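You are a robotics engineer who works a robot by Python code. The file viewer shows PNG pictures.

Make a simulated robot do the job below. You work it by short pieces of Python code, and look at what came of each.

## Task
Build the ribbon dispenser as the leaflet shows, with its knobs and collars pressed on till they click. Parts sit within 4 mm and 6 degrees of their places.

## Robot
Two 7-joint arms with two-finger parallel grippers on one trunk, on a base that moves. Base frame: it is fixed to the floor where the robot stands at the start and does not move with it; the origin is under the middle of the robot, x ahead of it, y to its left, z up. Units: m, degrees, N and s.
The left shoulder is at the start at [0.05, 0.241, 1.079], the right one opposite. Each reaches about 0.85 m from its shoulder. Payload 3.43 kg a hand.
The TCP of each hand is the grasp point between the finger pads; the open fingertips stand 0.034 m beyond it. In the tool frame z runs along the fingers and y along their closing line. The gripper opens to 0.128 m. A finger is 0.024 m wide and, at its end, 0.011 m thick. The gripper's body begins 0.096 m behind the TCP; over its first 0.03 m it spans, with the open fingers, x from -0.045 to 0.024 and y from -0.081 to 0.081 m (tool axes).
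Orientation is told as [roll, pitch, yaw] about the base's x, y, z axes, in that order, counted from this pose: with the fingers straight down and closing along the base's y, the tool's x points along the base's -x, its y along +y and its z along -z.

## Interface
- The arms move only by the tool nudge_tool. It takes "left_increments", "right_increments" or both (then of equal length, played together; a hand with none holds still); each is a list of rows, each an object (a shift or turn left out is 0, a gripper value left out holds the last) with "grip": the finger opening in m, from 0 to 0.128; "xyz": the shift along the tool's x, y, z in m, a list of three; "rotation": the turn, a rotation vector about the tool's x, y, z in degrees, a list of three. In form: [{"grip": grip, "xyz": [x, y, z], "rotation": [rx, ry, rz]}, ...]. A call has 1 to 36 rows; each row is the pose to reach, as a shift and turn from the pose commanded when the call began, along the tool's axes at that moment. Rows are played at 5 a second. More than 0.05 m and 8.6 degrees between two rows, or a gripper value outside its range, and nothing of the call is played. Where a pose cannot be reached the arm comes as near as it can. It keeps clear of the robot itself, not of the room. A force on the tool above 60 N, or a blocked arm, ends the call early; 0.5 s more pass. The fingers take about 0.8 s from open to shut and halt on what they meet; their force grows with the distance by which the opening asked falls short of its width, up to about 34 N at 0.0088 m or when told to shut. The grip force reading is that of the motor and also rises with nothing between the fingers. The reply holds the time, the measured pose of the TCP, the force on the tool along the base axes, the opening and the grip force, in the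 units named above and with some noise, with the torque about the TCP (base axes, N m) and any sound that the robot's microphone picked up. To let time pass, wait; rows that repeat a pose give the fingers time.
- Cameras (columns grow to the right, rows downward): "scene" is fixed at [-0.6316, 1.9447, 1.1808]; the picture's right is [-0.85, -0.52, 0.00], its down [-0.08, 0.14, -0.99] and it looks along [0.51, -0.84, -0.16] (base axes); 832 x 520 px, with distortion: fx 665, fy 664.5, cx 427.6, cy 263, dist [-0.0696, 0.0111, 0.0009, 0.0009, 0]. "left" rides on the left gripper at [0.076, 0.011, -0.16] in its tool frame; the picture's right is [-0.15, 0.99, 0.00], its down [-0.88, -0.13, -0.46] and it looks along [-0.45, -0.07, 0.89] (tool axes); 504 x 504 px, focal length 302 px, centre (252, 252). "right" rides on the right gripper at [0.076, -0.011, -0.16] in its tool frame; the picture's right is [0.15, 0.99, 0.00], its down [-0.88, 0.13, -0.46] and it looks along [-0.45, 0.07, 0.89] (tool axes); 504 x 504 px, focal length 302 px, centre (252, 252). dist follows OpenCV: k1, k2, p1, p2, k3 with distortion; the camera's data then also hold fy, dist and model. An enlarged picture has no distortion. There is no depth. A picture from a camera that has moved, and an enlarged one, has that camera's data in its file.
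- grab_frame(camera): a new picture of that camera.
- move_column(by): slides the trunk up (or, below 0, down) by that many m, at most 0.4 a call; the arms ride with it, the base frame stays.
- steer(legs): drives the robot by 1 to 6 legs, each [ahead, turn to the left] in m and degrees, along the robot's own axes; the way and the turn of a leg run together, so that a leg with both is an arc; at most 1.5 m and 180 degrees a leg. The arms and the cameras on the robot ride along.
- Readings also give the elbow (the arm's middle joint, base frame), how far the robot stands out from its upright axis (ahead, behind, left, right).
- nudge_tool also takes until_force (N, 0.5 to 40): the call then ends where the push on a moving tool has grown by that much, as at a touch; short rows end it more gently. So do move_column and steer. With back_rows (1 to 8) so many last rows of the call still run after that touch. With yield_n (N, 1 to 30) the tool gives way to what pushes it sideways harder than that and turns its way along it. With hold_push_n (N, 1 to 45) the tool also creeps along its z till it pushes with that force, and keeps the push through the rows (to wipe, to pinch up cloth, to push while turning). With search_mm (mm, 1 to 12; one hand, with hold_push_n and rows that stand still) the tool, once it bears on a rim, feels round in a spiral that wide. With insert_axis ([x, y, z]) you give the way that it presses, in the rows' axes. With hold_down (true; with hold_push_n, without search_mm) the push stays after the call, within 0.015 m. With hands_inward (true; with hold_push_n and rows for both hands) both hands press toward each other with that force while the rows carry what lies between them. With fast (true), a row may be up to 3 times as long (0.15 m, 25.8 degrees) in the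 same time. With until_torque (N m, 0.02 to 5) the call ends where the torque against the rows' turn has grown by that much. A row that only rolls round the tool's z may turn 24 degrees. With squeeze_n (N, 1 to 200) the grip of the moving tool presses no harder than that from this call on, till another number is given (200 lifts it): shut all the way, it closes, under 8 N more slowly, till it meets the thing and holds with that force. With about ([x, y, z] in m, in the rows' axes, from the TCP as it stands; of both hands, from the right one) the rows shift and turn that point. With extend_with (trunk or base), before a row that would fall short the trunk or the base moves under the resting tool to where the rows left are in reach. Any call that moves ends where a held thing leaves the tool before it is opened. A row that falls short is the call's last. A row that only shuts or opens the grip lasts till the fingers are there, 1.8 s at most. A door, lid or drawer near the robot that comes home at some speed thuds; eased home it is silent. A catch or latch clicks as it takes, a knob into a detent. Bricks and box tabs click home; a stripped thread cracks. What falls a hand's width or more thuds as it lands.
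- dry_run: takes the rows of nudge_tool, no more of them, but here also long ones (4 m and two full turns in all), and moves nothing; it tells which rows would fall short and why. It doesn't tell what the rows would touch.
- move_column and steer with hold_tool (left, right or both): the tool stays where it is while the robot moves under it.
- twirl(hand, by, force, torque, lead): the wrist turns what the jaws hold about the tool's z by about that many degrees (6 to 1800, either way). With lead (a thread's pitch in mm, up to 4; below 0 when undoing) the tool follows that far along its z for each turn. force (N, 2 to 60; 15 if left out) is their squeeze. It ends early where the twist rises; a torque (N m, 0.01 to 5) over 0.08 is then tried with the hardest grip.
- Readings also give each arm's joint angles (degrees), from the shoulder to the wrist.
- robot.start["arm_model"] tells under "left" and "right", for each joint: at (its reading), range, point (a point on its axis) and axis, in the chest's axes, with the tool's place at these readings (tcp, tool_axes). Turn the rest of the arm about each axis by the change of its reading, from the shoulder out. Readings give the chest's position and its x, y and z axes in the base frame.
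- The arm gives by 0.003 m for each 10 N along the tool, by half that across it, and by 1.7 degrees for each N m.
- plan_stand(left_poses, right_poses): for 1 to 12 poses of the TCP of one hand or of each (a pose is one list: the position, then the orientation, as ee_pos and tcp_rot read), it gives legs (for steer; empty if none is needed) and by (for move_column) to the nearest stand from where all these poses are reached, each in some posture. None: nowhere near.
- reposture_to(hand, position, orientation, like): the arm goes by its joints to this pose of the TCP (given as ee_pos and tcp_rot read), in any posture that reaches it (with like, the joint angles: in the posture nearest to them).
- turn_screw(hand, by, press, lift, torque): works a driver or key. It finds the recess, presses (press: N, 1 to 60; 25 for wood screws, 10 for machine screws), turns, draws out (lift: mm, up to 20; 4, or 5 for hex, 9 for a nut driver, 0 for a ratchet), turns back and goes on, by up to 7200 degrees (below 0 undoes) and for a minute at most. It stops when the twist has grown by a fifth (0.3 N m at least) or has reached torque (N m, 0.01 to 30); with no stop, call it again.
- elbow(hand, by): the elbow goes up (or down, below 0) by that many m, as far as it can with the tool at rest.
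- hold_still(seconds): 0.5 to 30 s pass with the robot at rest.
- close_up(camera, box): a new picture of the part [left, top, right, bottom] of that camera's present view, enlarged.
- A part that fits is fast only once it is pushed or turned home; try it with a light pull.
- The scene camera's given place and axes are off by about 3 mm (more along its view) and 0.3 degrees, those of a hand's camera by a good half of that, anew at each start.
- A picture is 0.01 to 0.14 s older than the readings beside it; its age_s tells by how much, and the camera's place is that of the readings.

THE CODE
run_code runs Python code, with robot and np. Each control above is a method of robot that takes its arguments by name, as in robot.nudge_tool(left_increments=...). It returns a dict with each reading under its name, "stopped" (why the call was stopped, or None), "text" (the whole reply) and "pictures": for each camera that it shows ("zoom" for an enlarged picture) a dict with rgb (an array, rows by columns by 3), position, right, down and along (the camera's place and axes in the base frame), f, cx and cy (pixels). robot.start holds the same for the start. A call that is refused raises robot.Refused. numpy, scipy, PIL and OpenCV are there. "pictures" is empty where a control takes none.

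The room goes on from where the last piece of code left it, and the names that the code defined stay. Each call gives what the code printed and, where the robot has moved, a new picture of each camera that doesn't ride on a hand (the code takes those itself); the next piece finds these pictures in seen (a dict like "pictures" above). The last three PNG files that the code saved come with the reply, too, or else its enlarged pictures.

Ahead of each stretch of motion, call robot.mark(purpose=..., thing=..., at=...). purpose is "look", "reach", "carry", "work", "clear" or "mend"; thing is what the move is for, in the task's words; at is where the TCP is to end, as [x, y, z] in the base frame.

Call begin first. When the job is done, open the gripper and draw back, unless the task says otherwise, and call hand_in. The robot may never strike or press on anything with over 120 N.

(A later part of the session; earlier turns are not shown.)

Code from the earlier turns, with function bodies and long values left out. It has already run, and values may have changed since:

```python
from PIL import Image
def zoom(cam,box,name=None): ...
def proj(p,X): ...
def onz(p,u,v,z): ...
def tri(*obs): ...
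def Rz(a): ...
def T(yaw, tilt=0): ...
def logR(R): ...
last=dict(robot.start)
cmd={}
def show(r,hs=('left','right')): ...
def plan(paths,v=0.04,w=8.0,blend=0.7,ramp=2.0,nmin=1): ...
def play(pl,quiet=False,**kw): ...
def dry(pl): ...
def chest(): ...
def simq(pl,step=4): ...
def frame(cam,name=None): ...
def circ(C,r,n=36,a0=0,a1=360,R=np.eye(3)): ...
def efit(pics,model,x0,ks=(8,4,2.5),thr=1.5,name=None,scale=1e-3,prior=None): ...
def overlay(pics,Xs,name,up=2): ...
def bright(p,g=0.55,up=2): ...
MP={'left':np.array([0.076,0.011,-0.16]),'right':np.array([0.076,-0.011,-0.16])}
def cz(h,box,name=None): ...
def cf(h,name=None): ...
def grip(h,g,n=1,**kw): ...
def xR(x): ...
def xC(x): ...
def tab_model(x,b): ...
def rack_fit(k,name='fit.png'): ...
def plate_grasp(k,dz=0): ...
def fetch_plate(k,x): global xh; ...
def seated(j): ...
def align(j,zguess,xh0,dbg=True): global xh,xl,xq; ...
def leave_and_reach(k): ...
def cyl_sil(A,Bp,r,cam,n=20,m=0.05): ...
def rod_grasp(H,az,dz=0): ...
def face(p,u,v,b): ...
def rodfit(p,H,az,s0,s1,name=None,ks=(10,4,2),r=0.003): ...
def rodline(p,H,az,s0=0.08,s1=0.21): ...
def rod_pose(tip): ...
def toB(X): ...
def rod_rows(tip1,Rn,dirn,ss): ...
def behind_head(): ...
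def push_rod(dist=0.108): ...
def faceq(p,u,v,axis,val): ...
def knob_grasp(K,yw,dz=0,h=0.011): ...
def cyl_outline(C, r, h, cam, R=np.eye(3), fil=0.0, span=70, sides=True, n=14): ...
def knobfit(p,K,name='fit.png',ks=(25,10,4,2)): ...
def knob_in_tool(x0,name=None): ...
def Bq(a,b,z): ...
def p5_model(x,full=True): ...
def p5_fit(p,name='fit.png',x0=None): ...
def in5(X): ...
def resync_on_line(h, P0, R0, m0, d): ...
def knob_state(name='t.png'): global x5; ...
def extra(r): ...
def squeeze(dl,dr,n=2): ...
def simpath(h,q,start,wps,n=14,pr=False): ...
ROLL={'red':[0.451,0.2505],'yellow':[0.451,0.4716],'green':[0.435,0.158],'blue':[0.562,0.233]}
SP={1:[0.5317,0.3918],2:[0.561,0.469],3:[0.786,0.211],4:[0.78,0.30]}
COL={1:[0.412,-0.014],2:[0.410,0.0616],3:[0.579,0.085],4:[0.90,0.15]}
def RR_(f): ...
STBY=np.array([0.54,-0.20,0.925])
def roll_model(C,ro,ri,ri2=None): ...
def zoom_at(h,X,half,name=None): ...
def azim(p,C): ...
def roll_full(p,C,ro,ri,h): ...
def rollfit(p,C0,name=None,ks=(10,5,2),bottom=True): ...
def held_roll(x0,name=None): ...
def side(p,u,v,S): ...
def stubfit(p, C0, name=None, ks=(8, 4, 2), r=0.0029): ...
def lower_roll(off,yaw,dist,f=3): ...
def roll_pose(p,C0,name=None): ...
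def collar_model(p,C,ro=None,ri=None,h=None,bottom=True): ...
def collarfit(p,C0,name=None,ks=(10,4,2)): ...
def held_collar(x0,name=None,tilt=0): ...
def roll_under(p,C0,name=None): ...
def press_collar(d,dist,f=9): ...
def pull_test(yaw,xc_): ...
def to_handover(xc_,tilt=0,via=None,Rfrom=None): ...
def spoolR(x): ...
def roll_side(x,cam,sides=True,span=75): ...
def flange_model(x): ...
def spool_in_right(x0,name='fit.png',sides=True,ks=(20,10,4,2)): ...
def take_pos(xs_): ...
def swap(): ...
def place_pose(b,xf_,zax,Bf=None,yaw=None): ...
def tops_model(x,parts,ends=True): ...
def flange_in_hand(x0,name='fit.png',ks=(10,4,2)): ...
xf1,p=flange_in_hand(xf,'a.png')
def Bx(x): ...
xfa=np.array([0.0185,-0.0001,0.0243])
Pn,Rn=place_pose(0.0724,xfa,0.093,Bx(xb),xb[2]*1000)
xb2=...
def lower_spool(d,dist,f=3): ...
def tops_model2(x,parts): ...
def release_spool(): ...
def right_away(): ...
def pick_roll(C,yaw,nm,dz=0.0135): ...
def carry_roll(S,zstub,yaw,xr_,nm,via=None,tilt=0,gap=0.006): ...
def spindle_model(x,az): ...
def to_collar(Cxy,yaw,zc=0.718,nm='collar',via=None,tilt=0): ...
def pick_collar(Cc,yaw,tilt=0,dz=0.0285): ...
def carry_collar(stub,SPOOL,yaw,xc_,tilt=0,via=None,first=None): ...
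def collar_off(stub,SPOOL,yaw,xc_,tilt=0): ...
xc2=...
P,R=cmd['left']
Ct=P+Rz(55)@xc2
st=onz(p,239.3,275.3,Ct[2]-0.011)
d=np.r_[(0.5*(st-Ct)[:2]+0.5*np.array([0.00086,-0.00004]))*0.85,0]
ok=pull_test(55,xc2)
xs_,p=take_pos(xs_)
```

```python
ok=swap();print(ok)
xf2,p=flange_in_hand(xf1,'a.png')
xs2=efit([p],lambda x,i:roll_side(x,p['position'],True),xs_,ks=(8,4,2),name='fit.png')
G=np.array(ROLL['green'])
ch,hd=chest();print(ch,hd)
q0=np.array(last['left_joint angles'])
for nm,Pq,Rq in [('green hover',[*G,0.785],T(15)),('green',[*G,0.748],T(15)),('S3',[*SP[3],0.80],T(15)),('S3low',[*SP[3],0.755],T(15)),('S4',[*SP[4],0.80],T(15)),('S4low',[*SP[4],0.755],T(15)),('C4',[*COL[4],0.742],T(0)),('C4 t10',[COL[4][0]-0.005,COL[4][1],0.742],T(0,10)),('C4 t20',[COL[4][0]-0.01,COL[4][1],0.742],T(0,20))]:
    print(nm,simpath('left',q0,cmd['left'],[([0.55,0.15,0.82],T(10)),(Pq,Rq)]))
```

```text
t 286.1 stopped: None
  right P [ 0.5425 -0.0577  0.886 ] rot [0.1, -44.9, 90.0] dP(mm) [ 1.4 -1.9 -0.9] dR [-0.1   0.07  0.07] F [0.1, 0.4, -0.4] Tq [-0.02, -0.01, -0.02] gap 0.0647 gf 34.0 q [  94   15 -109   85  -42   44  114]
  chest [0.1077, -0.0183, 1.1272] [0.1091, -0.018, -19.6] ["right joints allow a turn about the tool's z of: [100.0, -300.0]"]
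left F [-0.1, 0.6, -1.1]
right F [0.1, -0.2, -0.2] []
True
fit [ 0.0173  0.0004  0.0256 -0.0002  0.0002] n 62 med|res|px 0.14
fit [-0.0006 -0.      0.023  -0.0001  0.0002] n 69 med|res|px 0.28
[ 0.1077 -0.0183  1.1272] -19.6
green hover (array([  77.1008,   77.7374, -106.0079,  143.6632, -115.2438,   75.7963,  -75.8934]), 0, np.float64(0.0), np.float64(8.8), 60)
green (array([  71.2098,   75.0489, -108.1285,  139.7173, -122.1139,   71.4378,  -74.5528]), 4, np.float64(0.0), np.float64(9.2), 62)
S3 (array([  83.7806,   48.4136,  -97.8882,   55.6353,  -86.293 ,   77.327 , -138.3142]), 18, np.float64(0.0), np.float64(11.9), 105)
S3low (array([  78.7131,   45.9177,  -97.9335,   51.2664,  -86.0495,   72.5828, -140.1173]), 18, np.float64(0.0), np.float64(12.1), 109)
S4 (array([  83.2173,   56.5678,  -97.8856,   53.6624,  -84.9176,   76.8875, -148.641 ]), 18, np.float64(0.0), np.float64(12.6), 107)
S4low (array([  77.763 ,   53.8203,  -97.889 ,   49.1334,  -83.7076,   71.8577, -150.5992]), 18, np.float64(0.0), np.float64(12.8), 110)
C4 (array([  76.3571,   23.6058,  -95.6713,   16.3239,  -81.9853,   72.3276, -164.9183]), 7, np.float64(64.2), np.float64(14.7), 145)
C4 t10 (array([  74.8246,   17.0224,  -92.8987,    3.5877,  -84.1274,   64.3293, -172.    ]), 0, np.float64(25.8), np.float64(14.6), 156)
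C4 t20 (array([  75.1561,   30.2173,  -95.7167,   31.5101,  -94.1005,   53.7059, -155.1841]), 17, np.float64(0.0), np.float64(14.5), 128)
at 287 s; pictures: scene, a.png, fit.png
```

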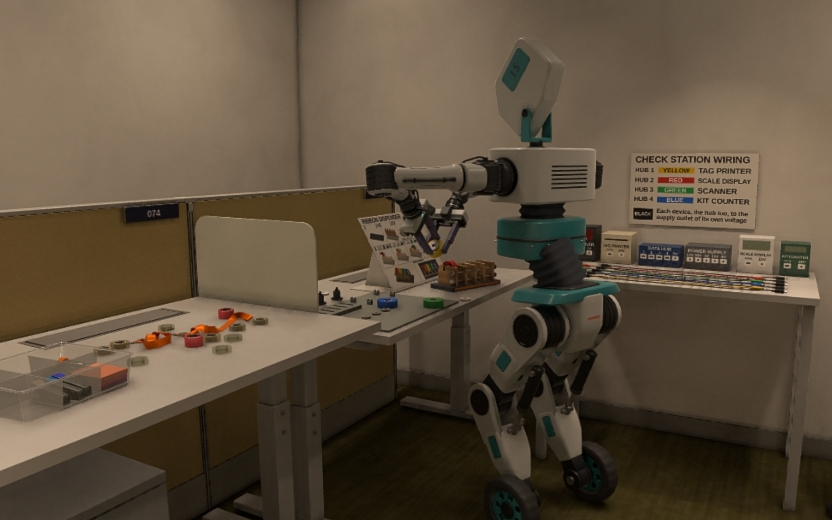

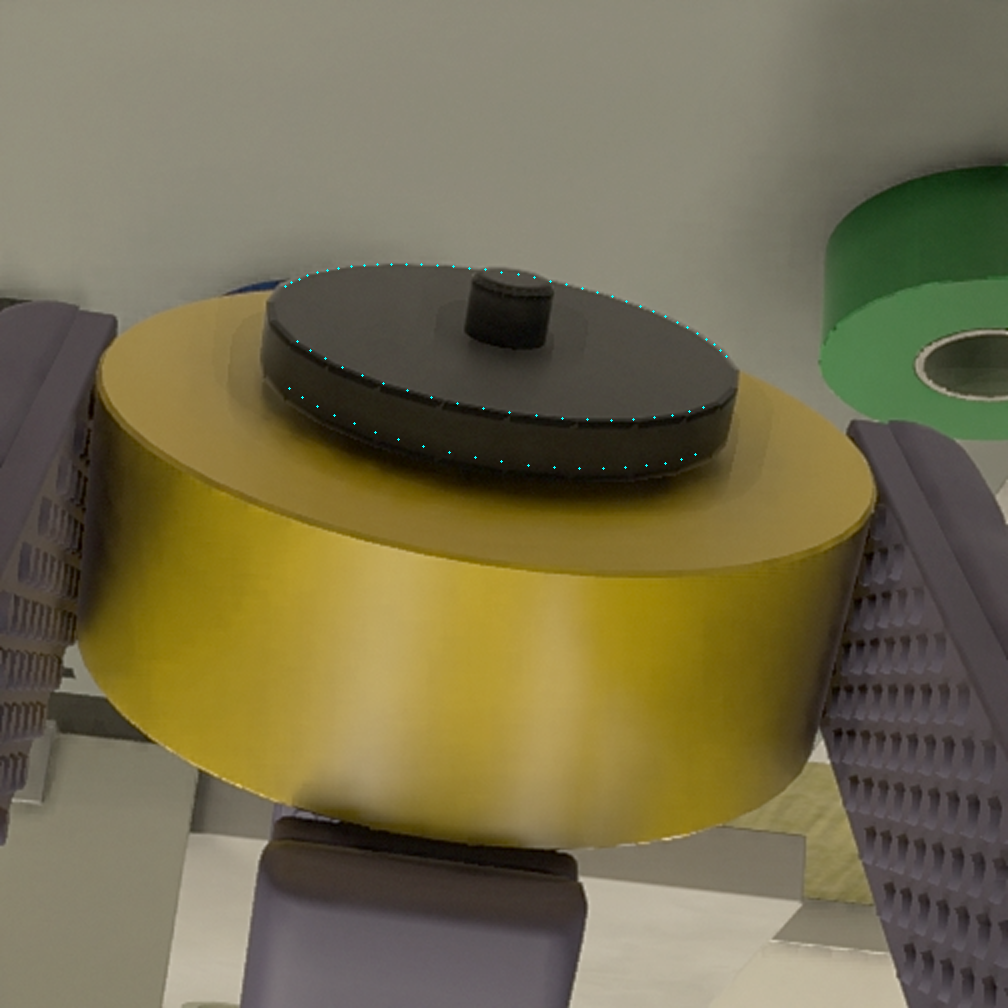

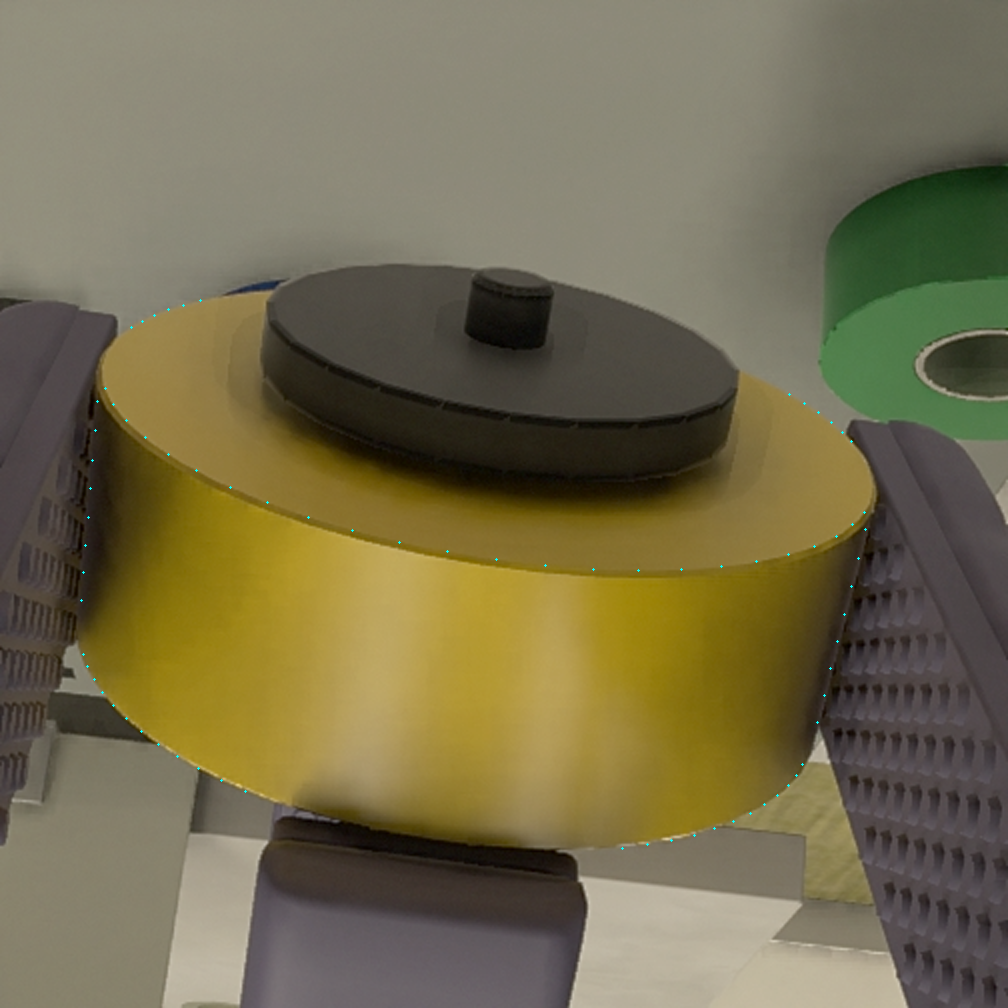

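```python
REF=Pn+Rn@xfa+Rz(-17.5)@[-0.0002,-0.0003,0]   # flange centre (cmd frame) for bay 1, axis 96 mm over the base
print(REF,Pn)
def bay_pose(k,xf_): return REF+Rz(-17.5)@[0,-0.048*k,0]-Rn@xf_,Rn
def right_path(Pp,Rp):
    PR,RRc=cmd['right']
    return [(PR+[0,-0.02,-0.002],RR_(0.97),None,0.02)]+[(PR+(Pp+[0,0,0.042]-PR)*(1-f)**0.7+[0,-0.012*f,0.004],RR_(f)) for f in (0.8,0.6,0.4,0.2)]+[(Pp+[0,0,0.036],Rp),(Pp+[0,0,0.015],Rp,None,0.011),(Pp,Rp,None,0.006)]
xfy=np.array([0.0178,0.0003,0.0238])
Pp,Rp=bay_pose(1,xfy)
PL,RLc=cmd['left'];hv=np.r_[G,0.782]+Rz(15)@[0.025,0,0]
wl=[(PL-0.045*RLc[:,2],RLc,None,0.012),([0.55,0.13,0.86],T(10),0.086),(hv+[0.03,0,0.02],T(15)),(hv,T(15),None,0.015)]
pl=plan({'right':right_path(Pp,Rp),'left':wl},v=0.035,w=7.5,ramp=2.5)
r=dry(pl)
for i in range(0,8): print(np.round(pl['left'][i][0],4),pl['left'][i][2],np.round(pl['right'][i][0],4),np.round(np.degrees(np.linalg.norm(logR(pl['right'][i][1]@cmd['right'][1].T))),1))
simq({'left':pl['left']},4)
```

```text
[ 0.5632 -0.1549  0.8188] [ 0.558  -0.1723  0.8431]
30 rows; every row is in reach
[ 0.5453 -0.0093  0.9054] 0.056 [ 0.5411 -0.0595  0.8866] 1.1
[ 0.5453 -0.0066  0.9081] 0.056 [ 0.5412 -0.0699  0.8859] 4.4
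[ 0.5453 -0.002   0.9127] 0.056 [ 0.5413 -0.0839  0.8861] 10.9
[0.5453 0.0026 0.9173] 0.056 [ 0.5414 -0.0952  0.8873] 18.2
[0.5453 0.0072 0.9218] 0.056 [ 0.5416 -0.106   0.8886] 25.6
[0.5453 0.0119 0.9261] 0.056 [ 0.5417 -0.1159  0.8897] 33.0
[0.5454 0.017  0.9295] 0.056 [ 0.5419 -0.1238  0.89  ] 40.3
[0.5455 0.0231 0.9306] 0.056 [ 0.5419 -0.1306  0.8899] 47.6
left 0 [ 0.5453 -0.0093  0.9054] [  91.   74. -103.  125.  -76.   39. -120.] 0.0 0.0 j4:19
left 4 [0.5453 0.0072 0.9218] [  91.   77.  -99.  126.  -72.   43. -122.] 0.0 0.0 j4:18
left 8 [0.5457 0.0307 0.9283] [  91.   80.  -96.  127.  -73.   50. -120.] 0.0 0.0 j4:17
left 12 [0.5473 0.0678 0.9038] [  93.   77.  -95.  127.  -82.   63. -109.] 0.0 0.0 j4:17
left 16 [0.5488 0.1059 0.8769] [  93.   72.  -97.  126.  -89.   76. -100.] 0.0 0.0 j4:18
left 20 [0.5304 0.1403 0.8419] [  90.   72. -100.  128.  -97.   82.  -92.] 0.0 0.0 j4:16
left 24 [0.4862 0.1626 0.801 ] [  82.   78. -103.  136. -106.   77.  -86.] 0.0 0.0 j4:8
left 28 [0.4605 0.1645 0.7829] [  76.   78. -103.  139. -112.   75.  -82.] 0.0 0.0 j4:5
left 29 [0.4591 0.1645 0.782 ] [  75.   78. -103.  139. -113.   75.  -81.] 0.0 0.0 j4:5
at 287 s; pictures: scene
```

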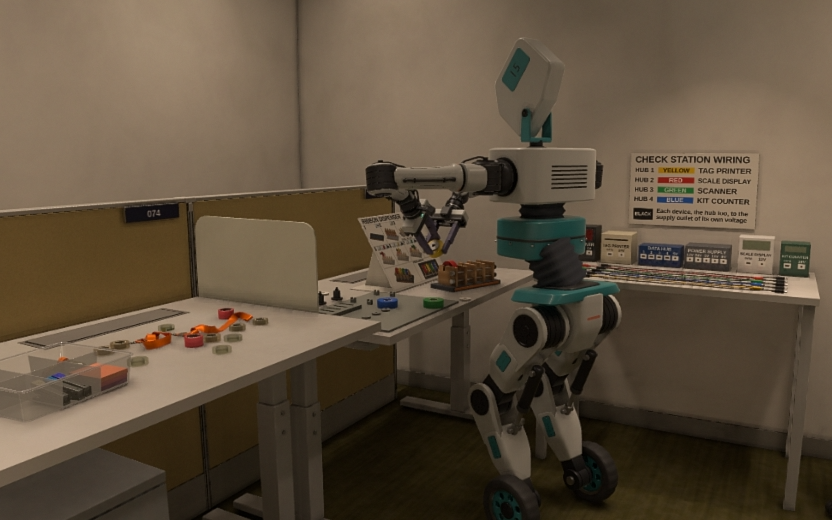

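```python
wl[0]=(PL-0.045*RLc[:,2],RLc,None,0.028)
pl=plan({'right':right_path(Pp,Rp),'left':wl},v=0.035,w=7.5,ramp=2.5)
robot.mark(purpose='carry',thing='yellow spool',at=[float(v) for v in Pp-[0,0,0.0425]])
r=play(pl)
xf3,p=flange_in_hand(xf2,'a.png')
pz=cz('right',[170,130,340,310])
xb4=efit([pz],lambda x,i:tops_model(x,[(1,-0.0498),(3,-0.035)],False),xb2,ks=(14,8,4,2),name='fit.png',prior=lambda x:np.array([x[4]*3000,x[5]*3000]))
def on_sight(x,z): 
    c=MP['right'];return c+(np.array(x[:3])-c)*(z-c[2])/(x[2]-c[2])
xfy=on_sight(xf3,0.0238);print(xfy)
P,R=cmd['right'];print('flange in base',xR(xb4).T@(P+R@xfy-xC(xb4))*1000)
zs=zoom('scene',[440,246,480,281],'s.png')
```

```text
t 293.4 stopped: None
  right P [ 0.5455 -0.2185  0.8424] rot [0.0, 0.2, -107.8] dP(mm) [ 2.4 -1.  -0.2] dR [ 0.19 -0.06 -0.28] F [-0.9, -0.4, -1.0] Tq [-0.05, -0.02, -0.02] gap 0.0647 gf 33.8 q [  97   15 -108   85  -82   74  -24]
  left P [0.4583 0.1664 0.7822] rot [0.1, 0.2, 15.0] dP(mm) [-0.8  1.9  0.2] dR [ 0.04  0.22 -0.  ] F [0.8, -0.1, -1.1] Tq [-0.02, -0.02, -0.01] gap 0.086 gf 0.0 q [  87   79 -115  140 -112   73  -80]
  chest [0.1077, -0.0183, 1.1271] [0.1091, -0.018, -19.6] ["left joints allow a turn about the tool's z of: [90.0, -250.0]", "right joints allow a turn about the tool's z of: [200.0, -140.0]"]
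fit [0.0184 0.0002 0.0215 0.0003 0.0012] n 76 med|res|px 0.35
fit [ 0.5237 -0.2365 -0.0174  0.7238  0.0008  0.    ] n 86 med|res|px 0.27
[0.0177 0.0004 0.0238]
flange in base [13.1975 42.8937 94.4105]
at 293 s; pictures: scene, a.png, fit.png, s.png
```

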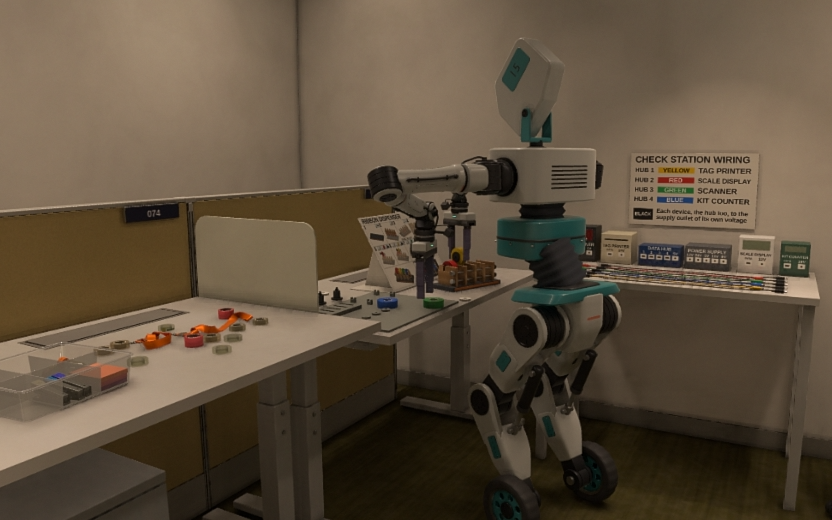

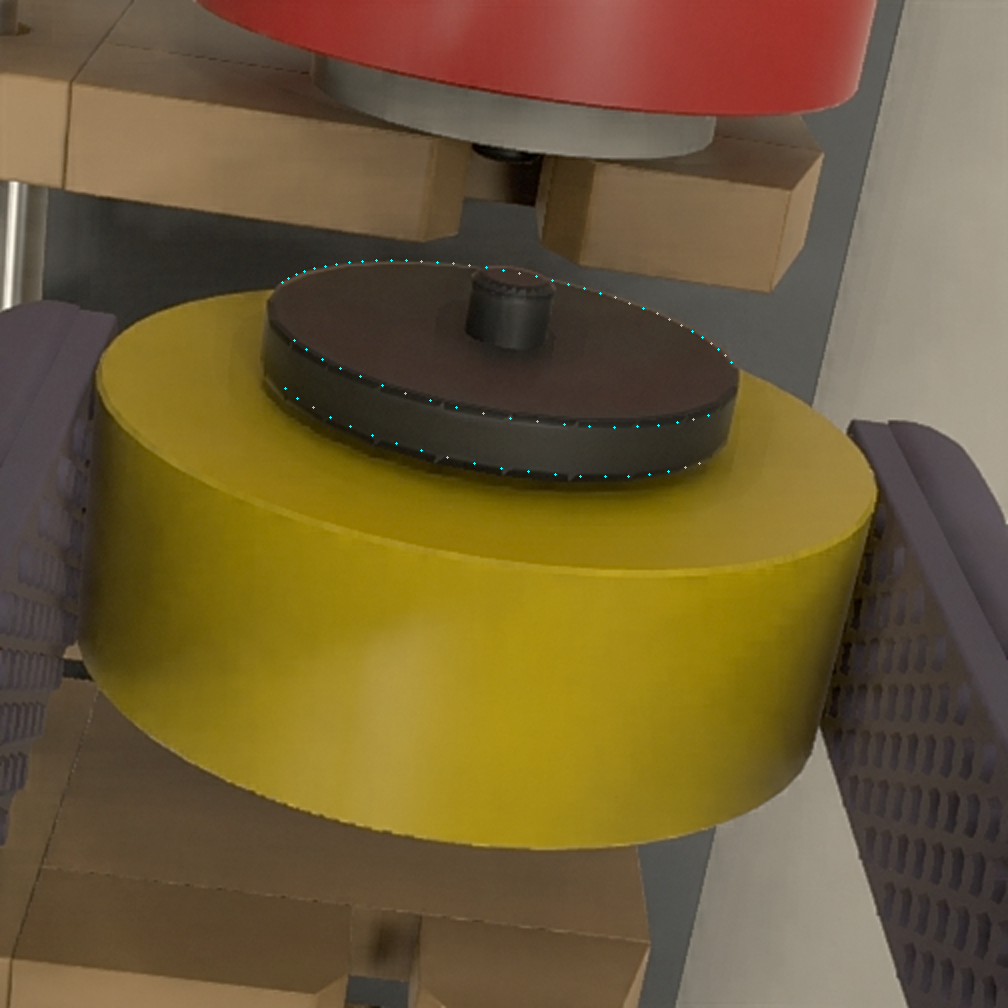

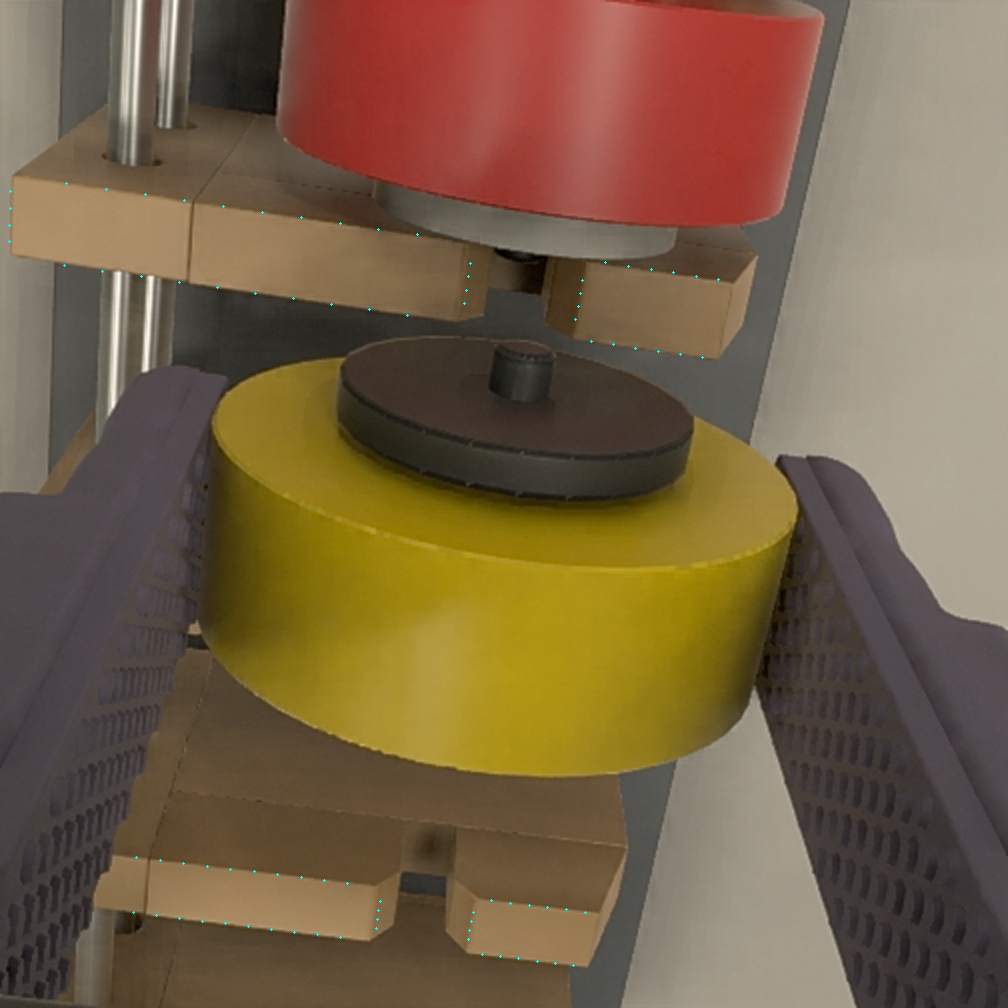

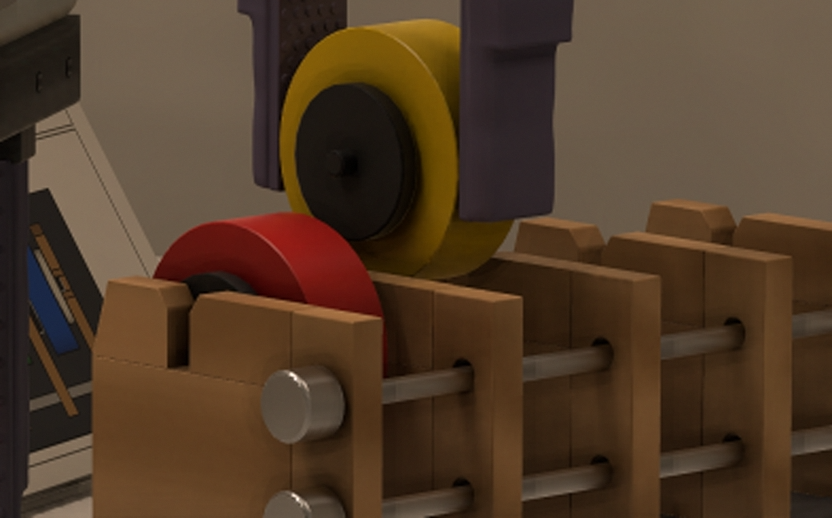

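```python
r=lower_spool(Rz(-17.5)@[0.0001,-0.0006,0],0.0418)
pz=cz('right',[170,130,340,310],'z.png')
zs=zoom('scene',[436,255,486,295],'s.png')
```

```text
t 296.5 stopped: None
  right P [ 0.545  -0.2185  0.799 ] rot [0.0, 0.2, -107.8] dP(mm) [ 2.  -0.4 -0.6] dR [ 0.19 -0.06 -0.28] F [-0.6, 0.6, -0.6] Tq [-0.01, 0.01, 0.02] gap 0.0647 gf 34.2 q [  92   14 -111   83  -85   70  -24]
  chest [0.1077, -0.0183, 1.1271] [0.1091, -0.018, -19.6] ["right joints allow a turn about the tool's z of: [210.0, -140.0]"]
sank 43.39999999999999 []
at 297 s; pictures: scene, z.png, s.png
```

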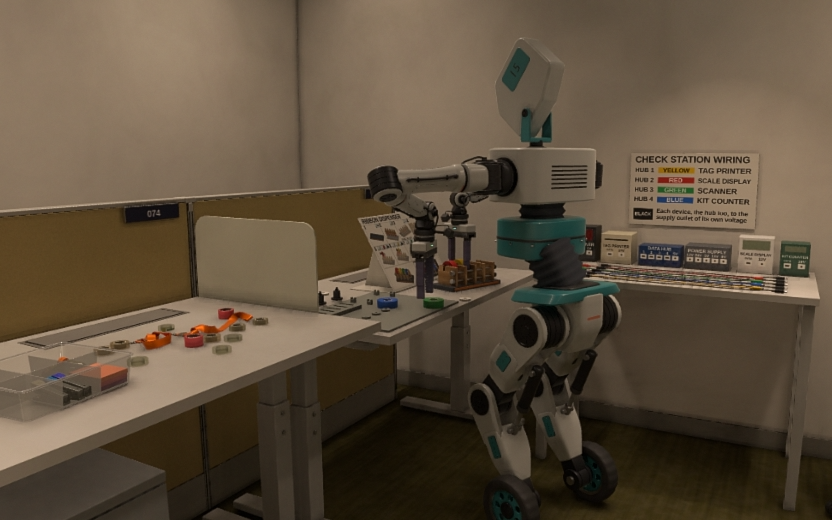

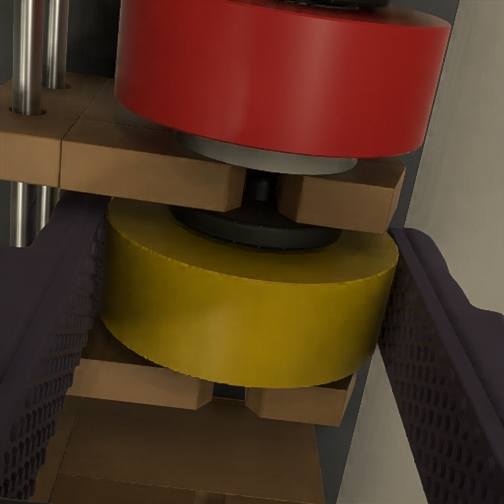

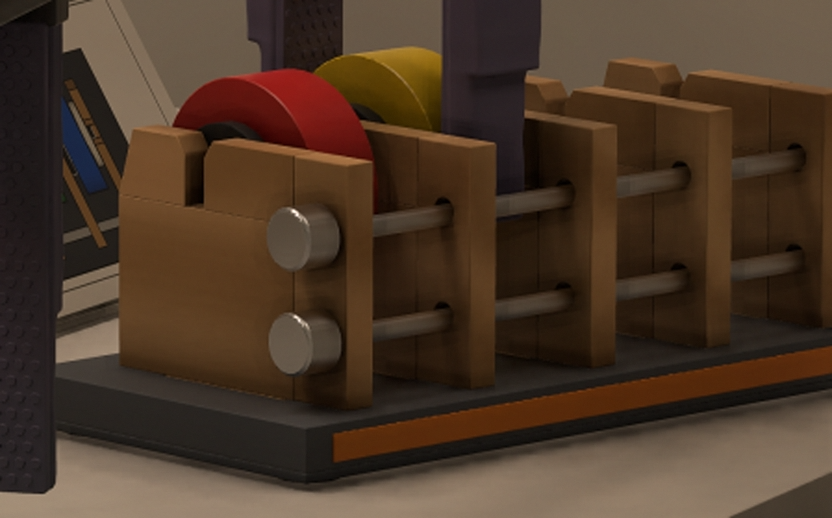

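```python
robot.mark(purpose='clear',thing='yellow spool',at=[float(v) for v in STBY])
r=grip('right',0.0705,quiet=True);print('F',r['right_force'],r['right_finger_gap'],extra(r))
pz=cz('right',[190,150,330,290]);Image.fromarray(bright(pz,0.5,2)).save('z.png')
r=right_away()
zs=zoom('scene',[432,255,502,299],'s.png')
p=zoom_at('left',[G[0],G[1],0.734],80)
Cg=rollfit(p,[G[0],G[1],0.734],'fit.png',ks=(25,10,5,2))
```

```text
F [0.6, 0.4, 0.4] 0.0705 []
31 rows; every row is in reach
t 304.2 stopped: None
  right P [ 0.5401 -0.2004  0.9242] rot [-0.3, -44.9, 90.1] dP(mm) [ 0.1 -0.4 -0.8] dR [-0.1  -0.21 -0.11] F [-0.6, 0.7, -0.5] Tq [-0.03, 0.0, -0.02] gap 0.0947 gf 0.0 q [  97   32 -108   84  -37   59  102]
  chest [0.1083, -0.0185, 1.1297] [0.1091, -0.018, -19.6] ["right joints allow a turn about the tool's z of: [100.0, -290.0]"]
fit [0.435  0.1545 0.7357] n 102 med|res|px 0.59
at 304 s; pictures: scene, z.png, s.png, fit.png
```

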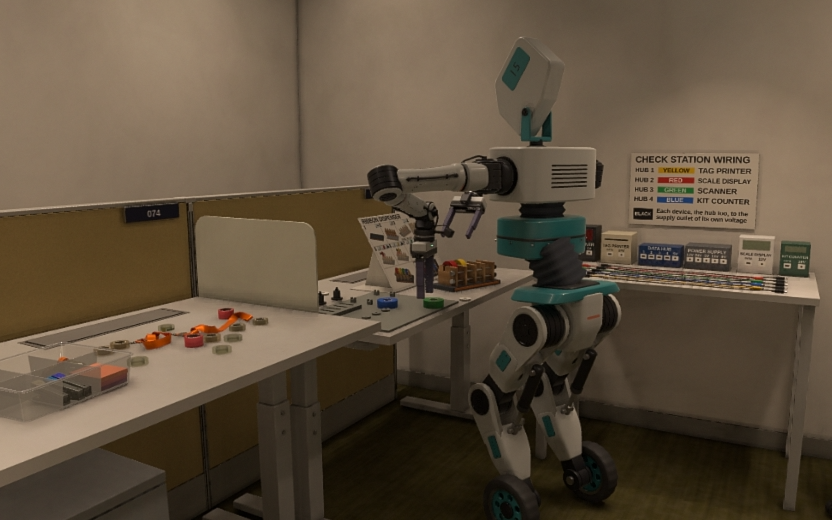

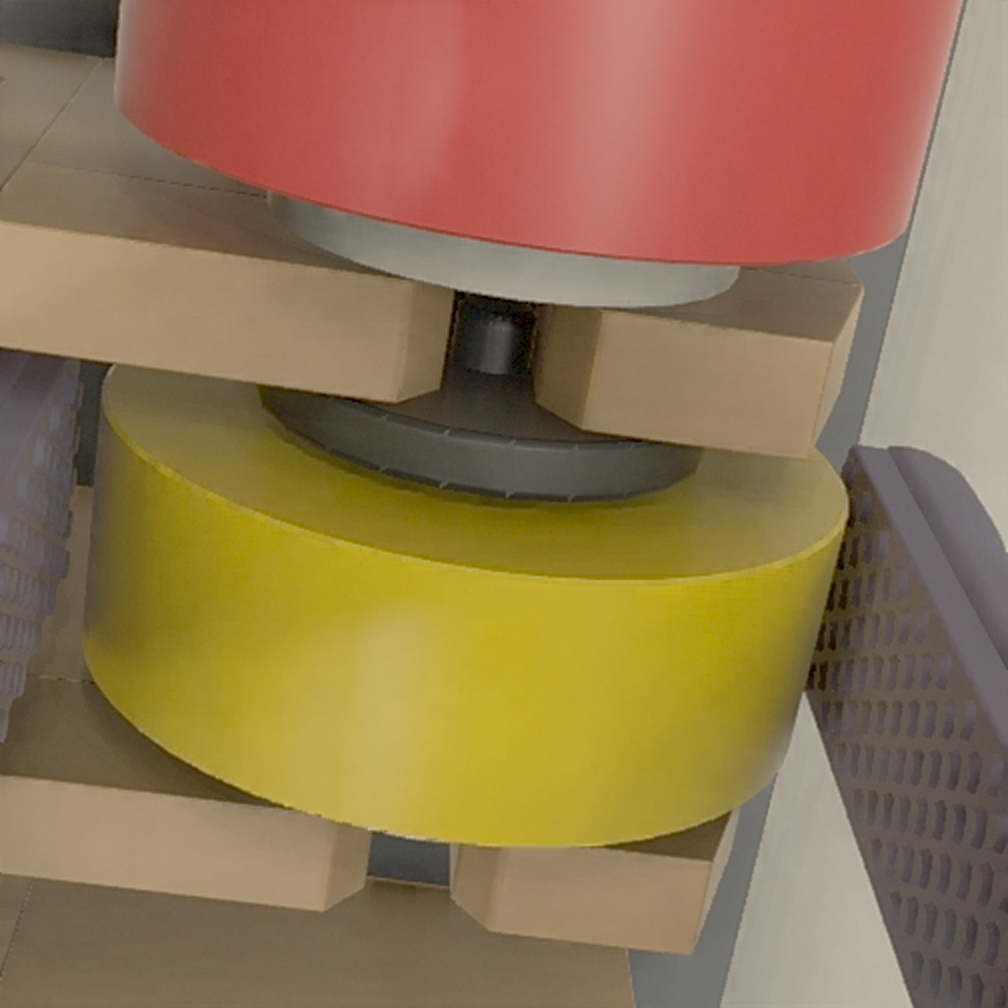

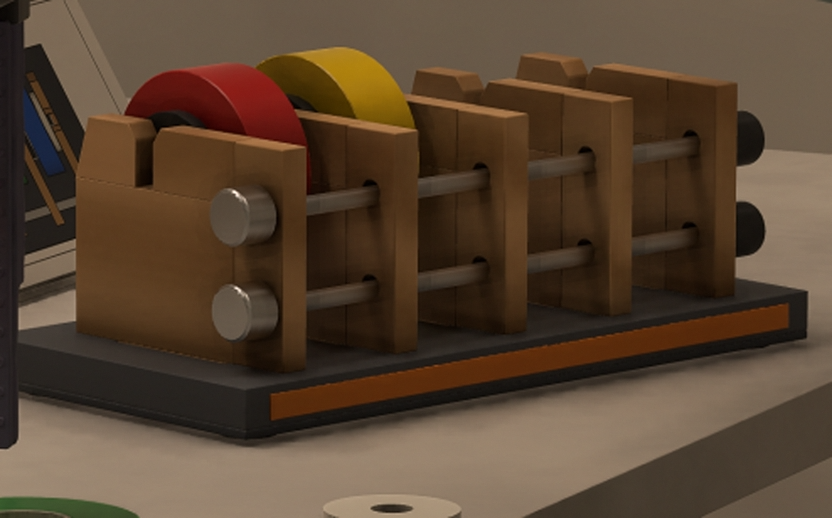

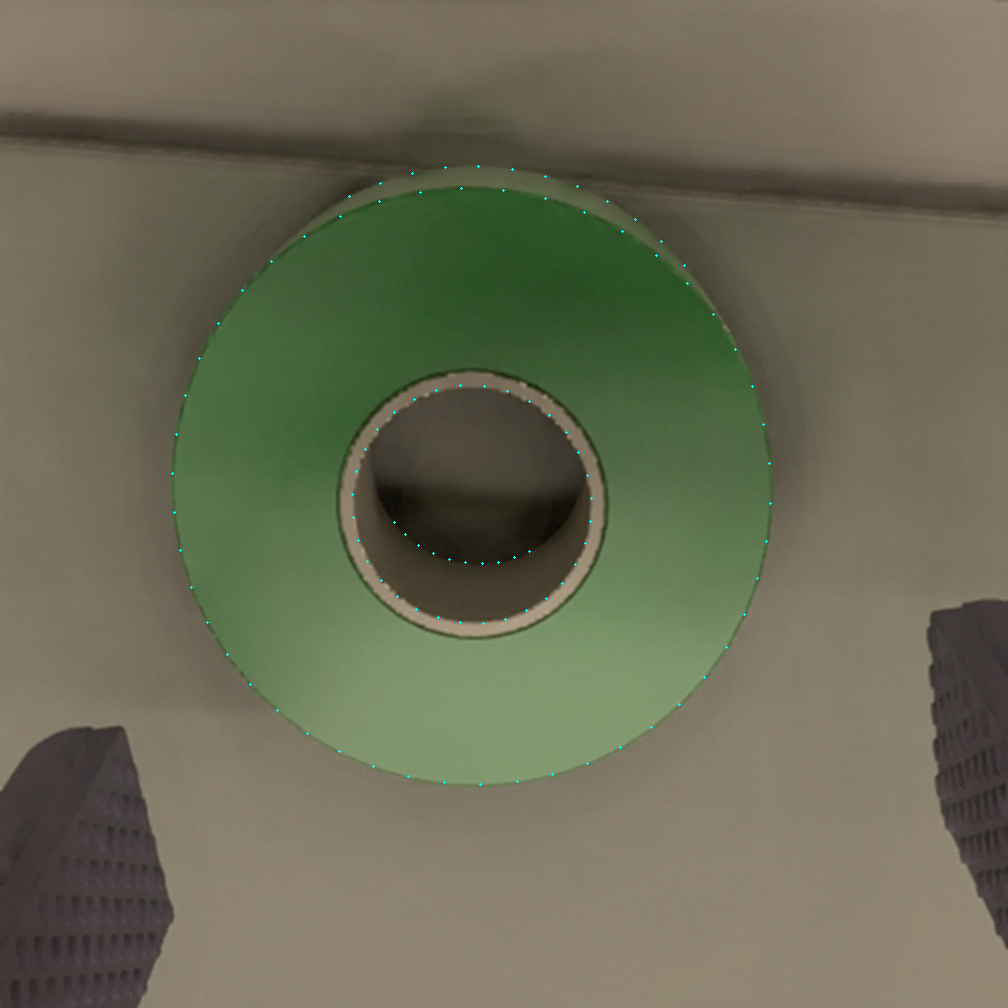

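```python
def pick_roll(C,yaw,nm,dz=0.0135,pre=(0,0,0.028),tilt=0):
    Rt=T(yaw,tilt);Pg=np.array(C)-dz*Rt[:,2]
    robot.mark(purpose='reach',thing=nm+' roll',at=[float(v) for v in Pg])
    pl=plan({'left':[(Pg+pre,Rt),(Pg,Rt,None,0.009)]},v=0.013)
    if 'every row is in reach' not in dry(pl)['text']: return None
    r=play(pl,quiet=True)
    xr_=held_roll([0,0,-dz])
    if r['stopped'] or np.linalg.norm(r['left_force'])>3 or np.hypot(*xr_[:2])>0.003:
        show(r,['left']);held_roll(xr_,'fit.png');return None
    r=grip('left',0.0)
    return held_roll(xr_,'fit.png') if 0.062<r['left_finger_gap']<0.068 else None
xr_=pick_roll(Cg,15,'green',0.0155,pre=Rz(15)@[0.006,0,0.013]);print(xr_)
zs=zoom('scene',[312,280,352,310]);Image.fromarray(bright(zs,0.55,1)).save('s.png')
```

```text
6 rows; every row is in reach
fit [ 0.0011  0.0003 -0.016 ] n 78 med|res|px 0.21
t 306.9 stopped: None
  left P [0.4341 0.1553 0.75  ] rot [0.1, 0.3, 15.0] dP(mm) [-0.9  0.8 -1.2] dR [ 0.02  0.32 -0.  ] F [0.8, 1.0, 0.1] Tq [0.0, -0.01, 0.0] gap 0.0643 gf 34.1 q [  80   74 -118  140 -122   69  -72]
  chest [0.1083, -0.0185, 1.1297] [0.1091, -0.018, -19.6] ["left joints allow a turn about the tool's z of: [100.0, -250.0]"]
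fit [ 0.0008 -0.0002 -0.0156] n 79 med|res|px 0.33
[ 0.0008 -0.0002 -0.0156]
at 307 s; pictures: scene, fit.png, s.png
```

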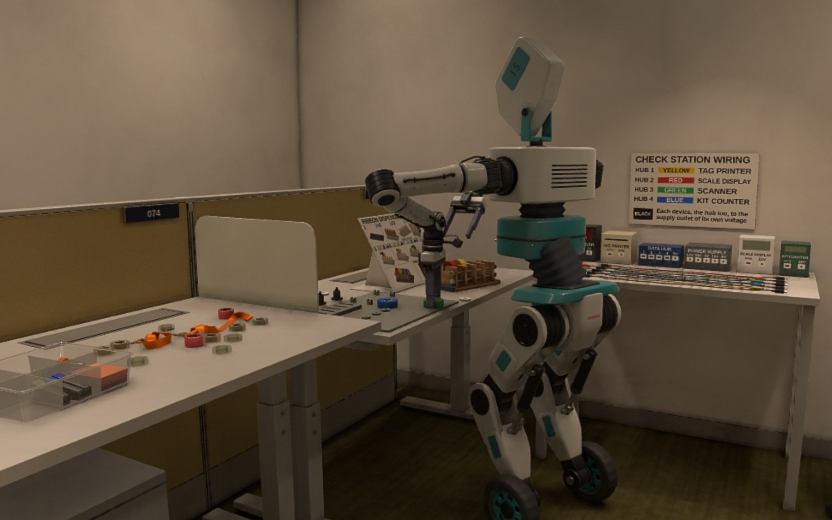

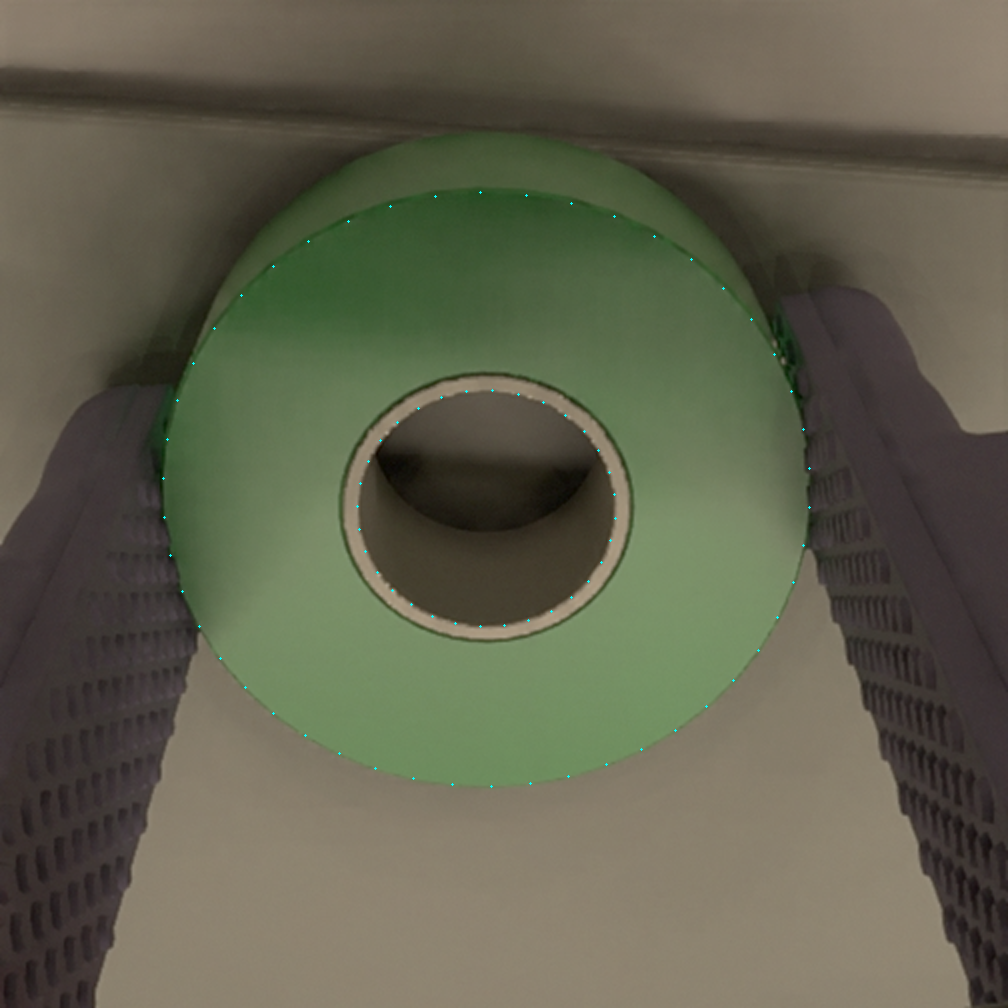

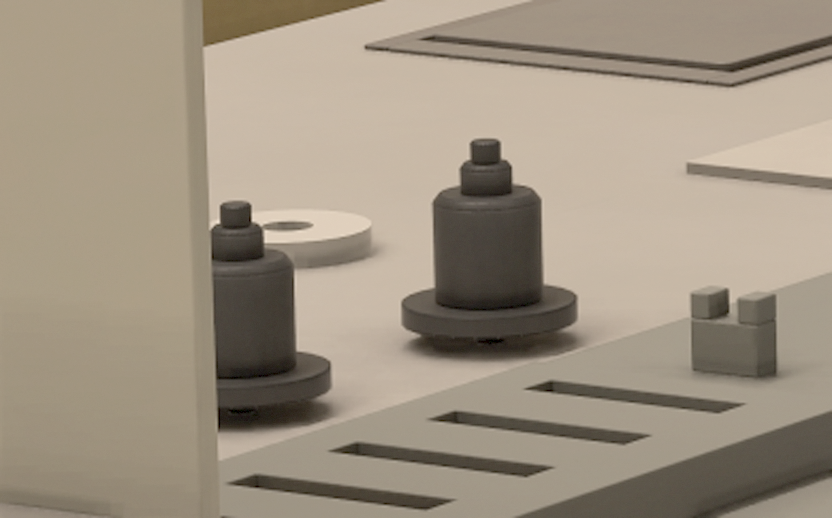

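```python
print(side(zs,485,143,np.array(SP[3])),side(zs,235,206,np.array(SP[4])),side(zs,290,225,np.array(COL[4])))
print(onz(zs,485,143,0.7465),onz(zs,235,206,0.7465),onz(zs,290,225,0.7465-0.039))
P,R=cmd['left'];Pt=np.array([*SP[3],0.753+0.008+0.024])-Rz(15)@xr_
wps=[(P+[0.001,0,0.012],R,None,0.008),(P+[0.035,0.0,0.04],R,None,0.022),([0.56,0.165,0.815],R),(Pt+[-0.04,-0.005,0.014],R),(Pt+[-0.004,0,0.008],R,None,0.02),(Pt,R,None,0.007)]
pl=plan({'left':wps});r=dry(pl);simq(pl,3)
```

```text
[ -1.1 740.9] [ -4.2 742.5] [  1.7 698.8]
[0.7689 0.2337 0.7465] [0.7705 0.3174 0.7465] [0.8708 0.1817 0.7075]
16 rows; every row is in reach
left 0 [0.4353 0.1545 0.7532] [  79.   74. -116.  140. -121.   70.  -73.] 0.0 0.0 j4:4
left 3 [0.4622 0.1548 0.783 ] [  80.   76. -108.  138. -112.   74.  -79.] 0.0 0.0 j4:6
left 6 [0.5612 0.1663 0.8123] [  85.   73. -101.  121.  -99.   77.  -97.] 0.0 0.0 j4:23
left 9 [0.6757 0.1906 0.8147] [  85.   65.  -98.   94.  -93.   78. -116.] 0.0 0.0 j6:37
left 12 [0.7665 0.2089 0.8106] [  84.   53.  -96.   65.  -89.   78. -134.] 0.0 0.0 j6:37
left 15 [0.7851 0.211  0.8006] [  82.   49.  -95.   56.  -88.   78. -138.] 0.0 0.0 j7:34
at 307 s; pictures: scene
```

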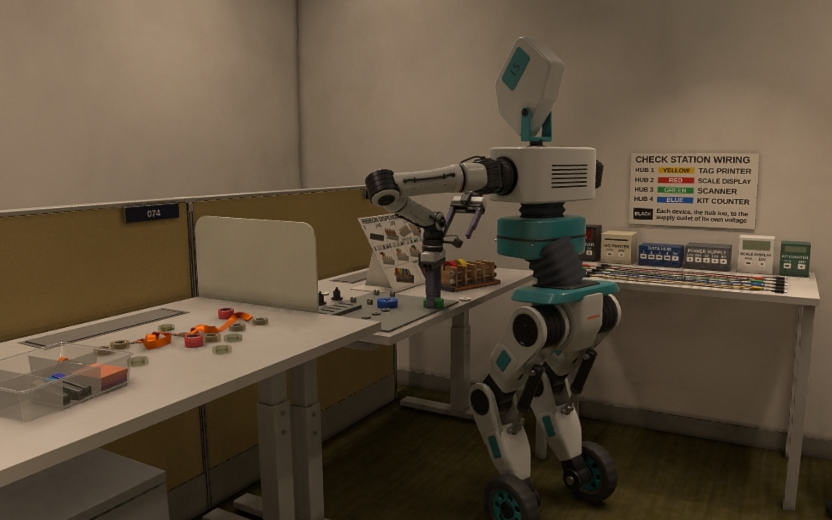

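```python
pf=cf('right','r.png');print(proj(pf,[*SP[3],0.74]),proj(pf,[*SP[4],0.74]),proj(pf,[*COL[4],0.71]))
pr=zoom_at('right',[0.80,0.23,0.73],42);Image.fromarray(bright(pr,0.6,2)).save('z.png')
```

```text
[119.8217 207.5125] [134.5795 224.9664] [ 49.8175 169.2948]
at 307 s; pictures: r.png, z.png
```

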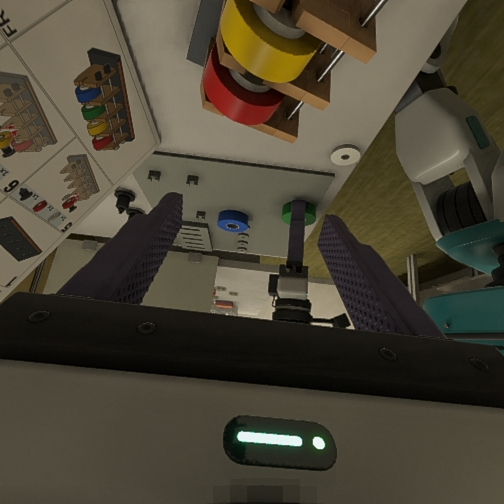

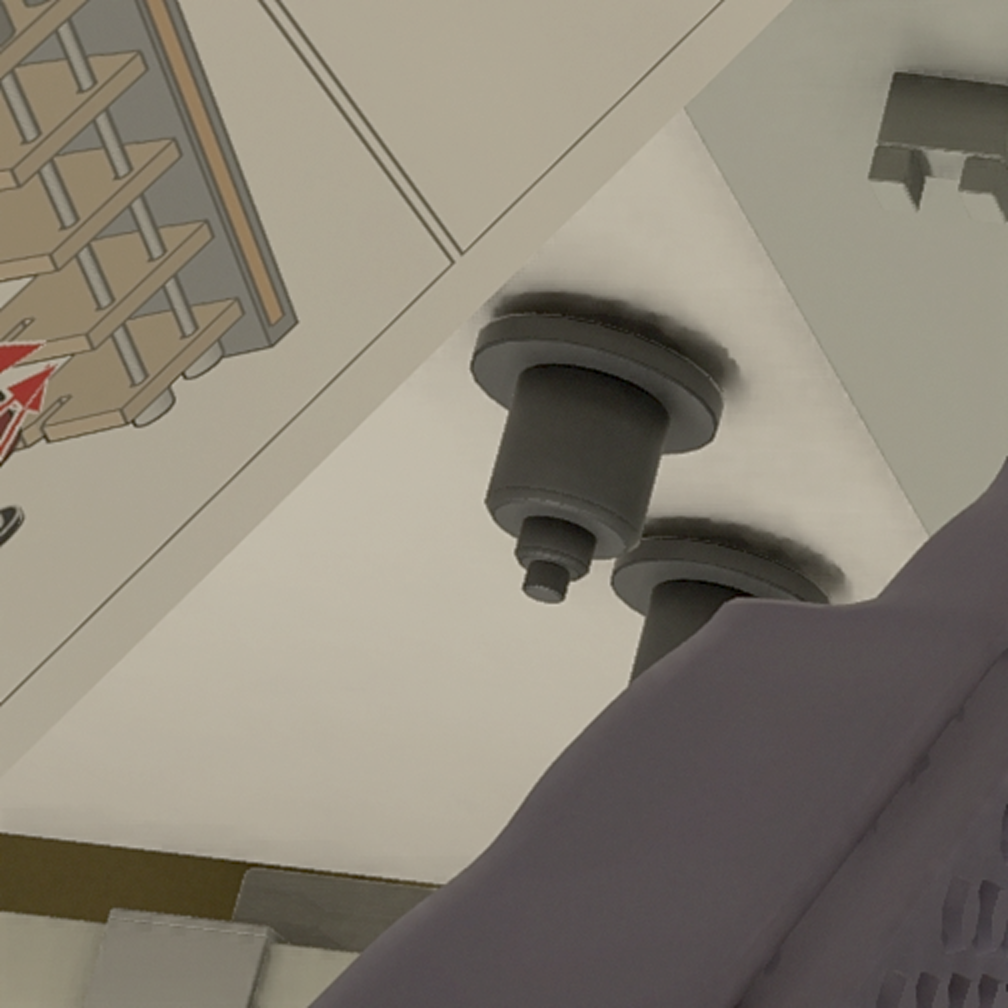

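```python
print(tri((pr,271.3,296.3),(zs,485,143)))
print('right cam, on z',onz(pr,271.3,296.3,0.7525),onz(pr,271.3,296.3,0.748))
# flange top centres of both
print(onz(pr,298.5,193,0.7155),onz(pr,361,298,0.7155))
print(tri((pr,298.5,193),(zs,489.5,300)),tri((pr,361,298),(zs,240,371)))
pg=zoom_at('right',[0.435,0.1545,0.734],30);overlay([pg],[circ(cmd['left'][0]+Rz(15)@xr_,0.033,60)[0]],'fit.png')
```

```text
(array([0.7837, 0.2185, 0.7458]), [3.9, 3.9])
right cam, on z [0.7822 0.211  0.7525] [0.7867 0.2221 0.748 ]
[0.7807 0.2071 0.7155] [0.7819 0.2917 0.7155]
(array([0.7837, 0.2174, 0.7081]), [2.7, 2.7]) (array([0.7846, 0.3031, 0.708 ]), [3.0, 3.0])
at 307 s; pictures: fit.png
```

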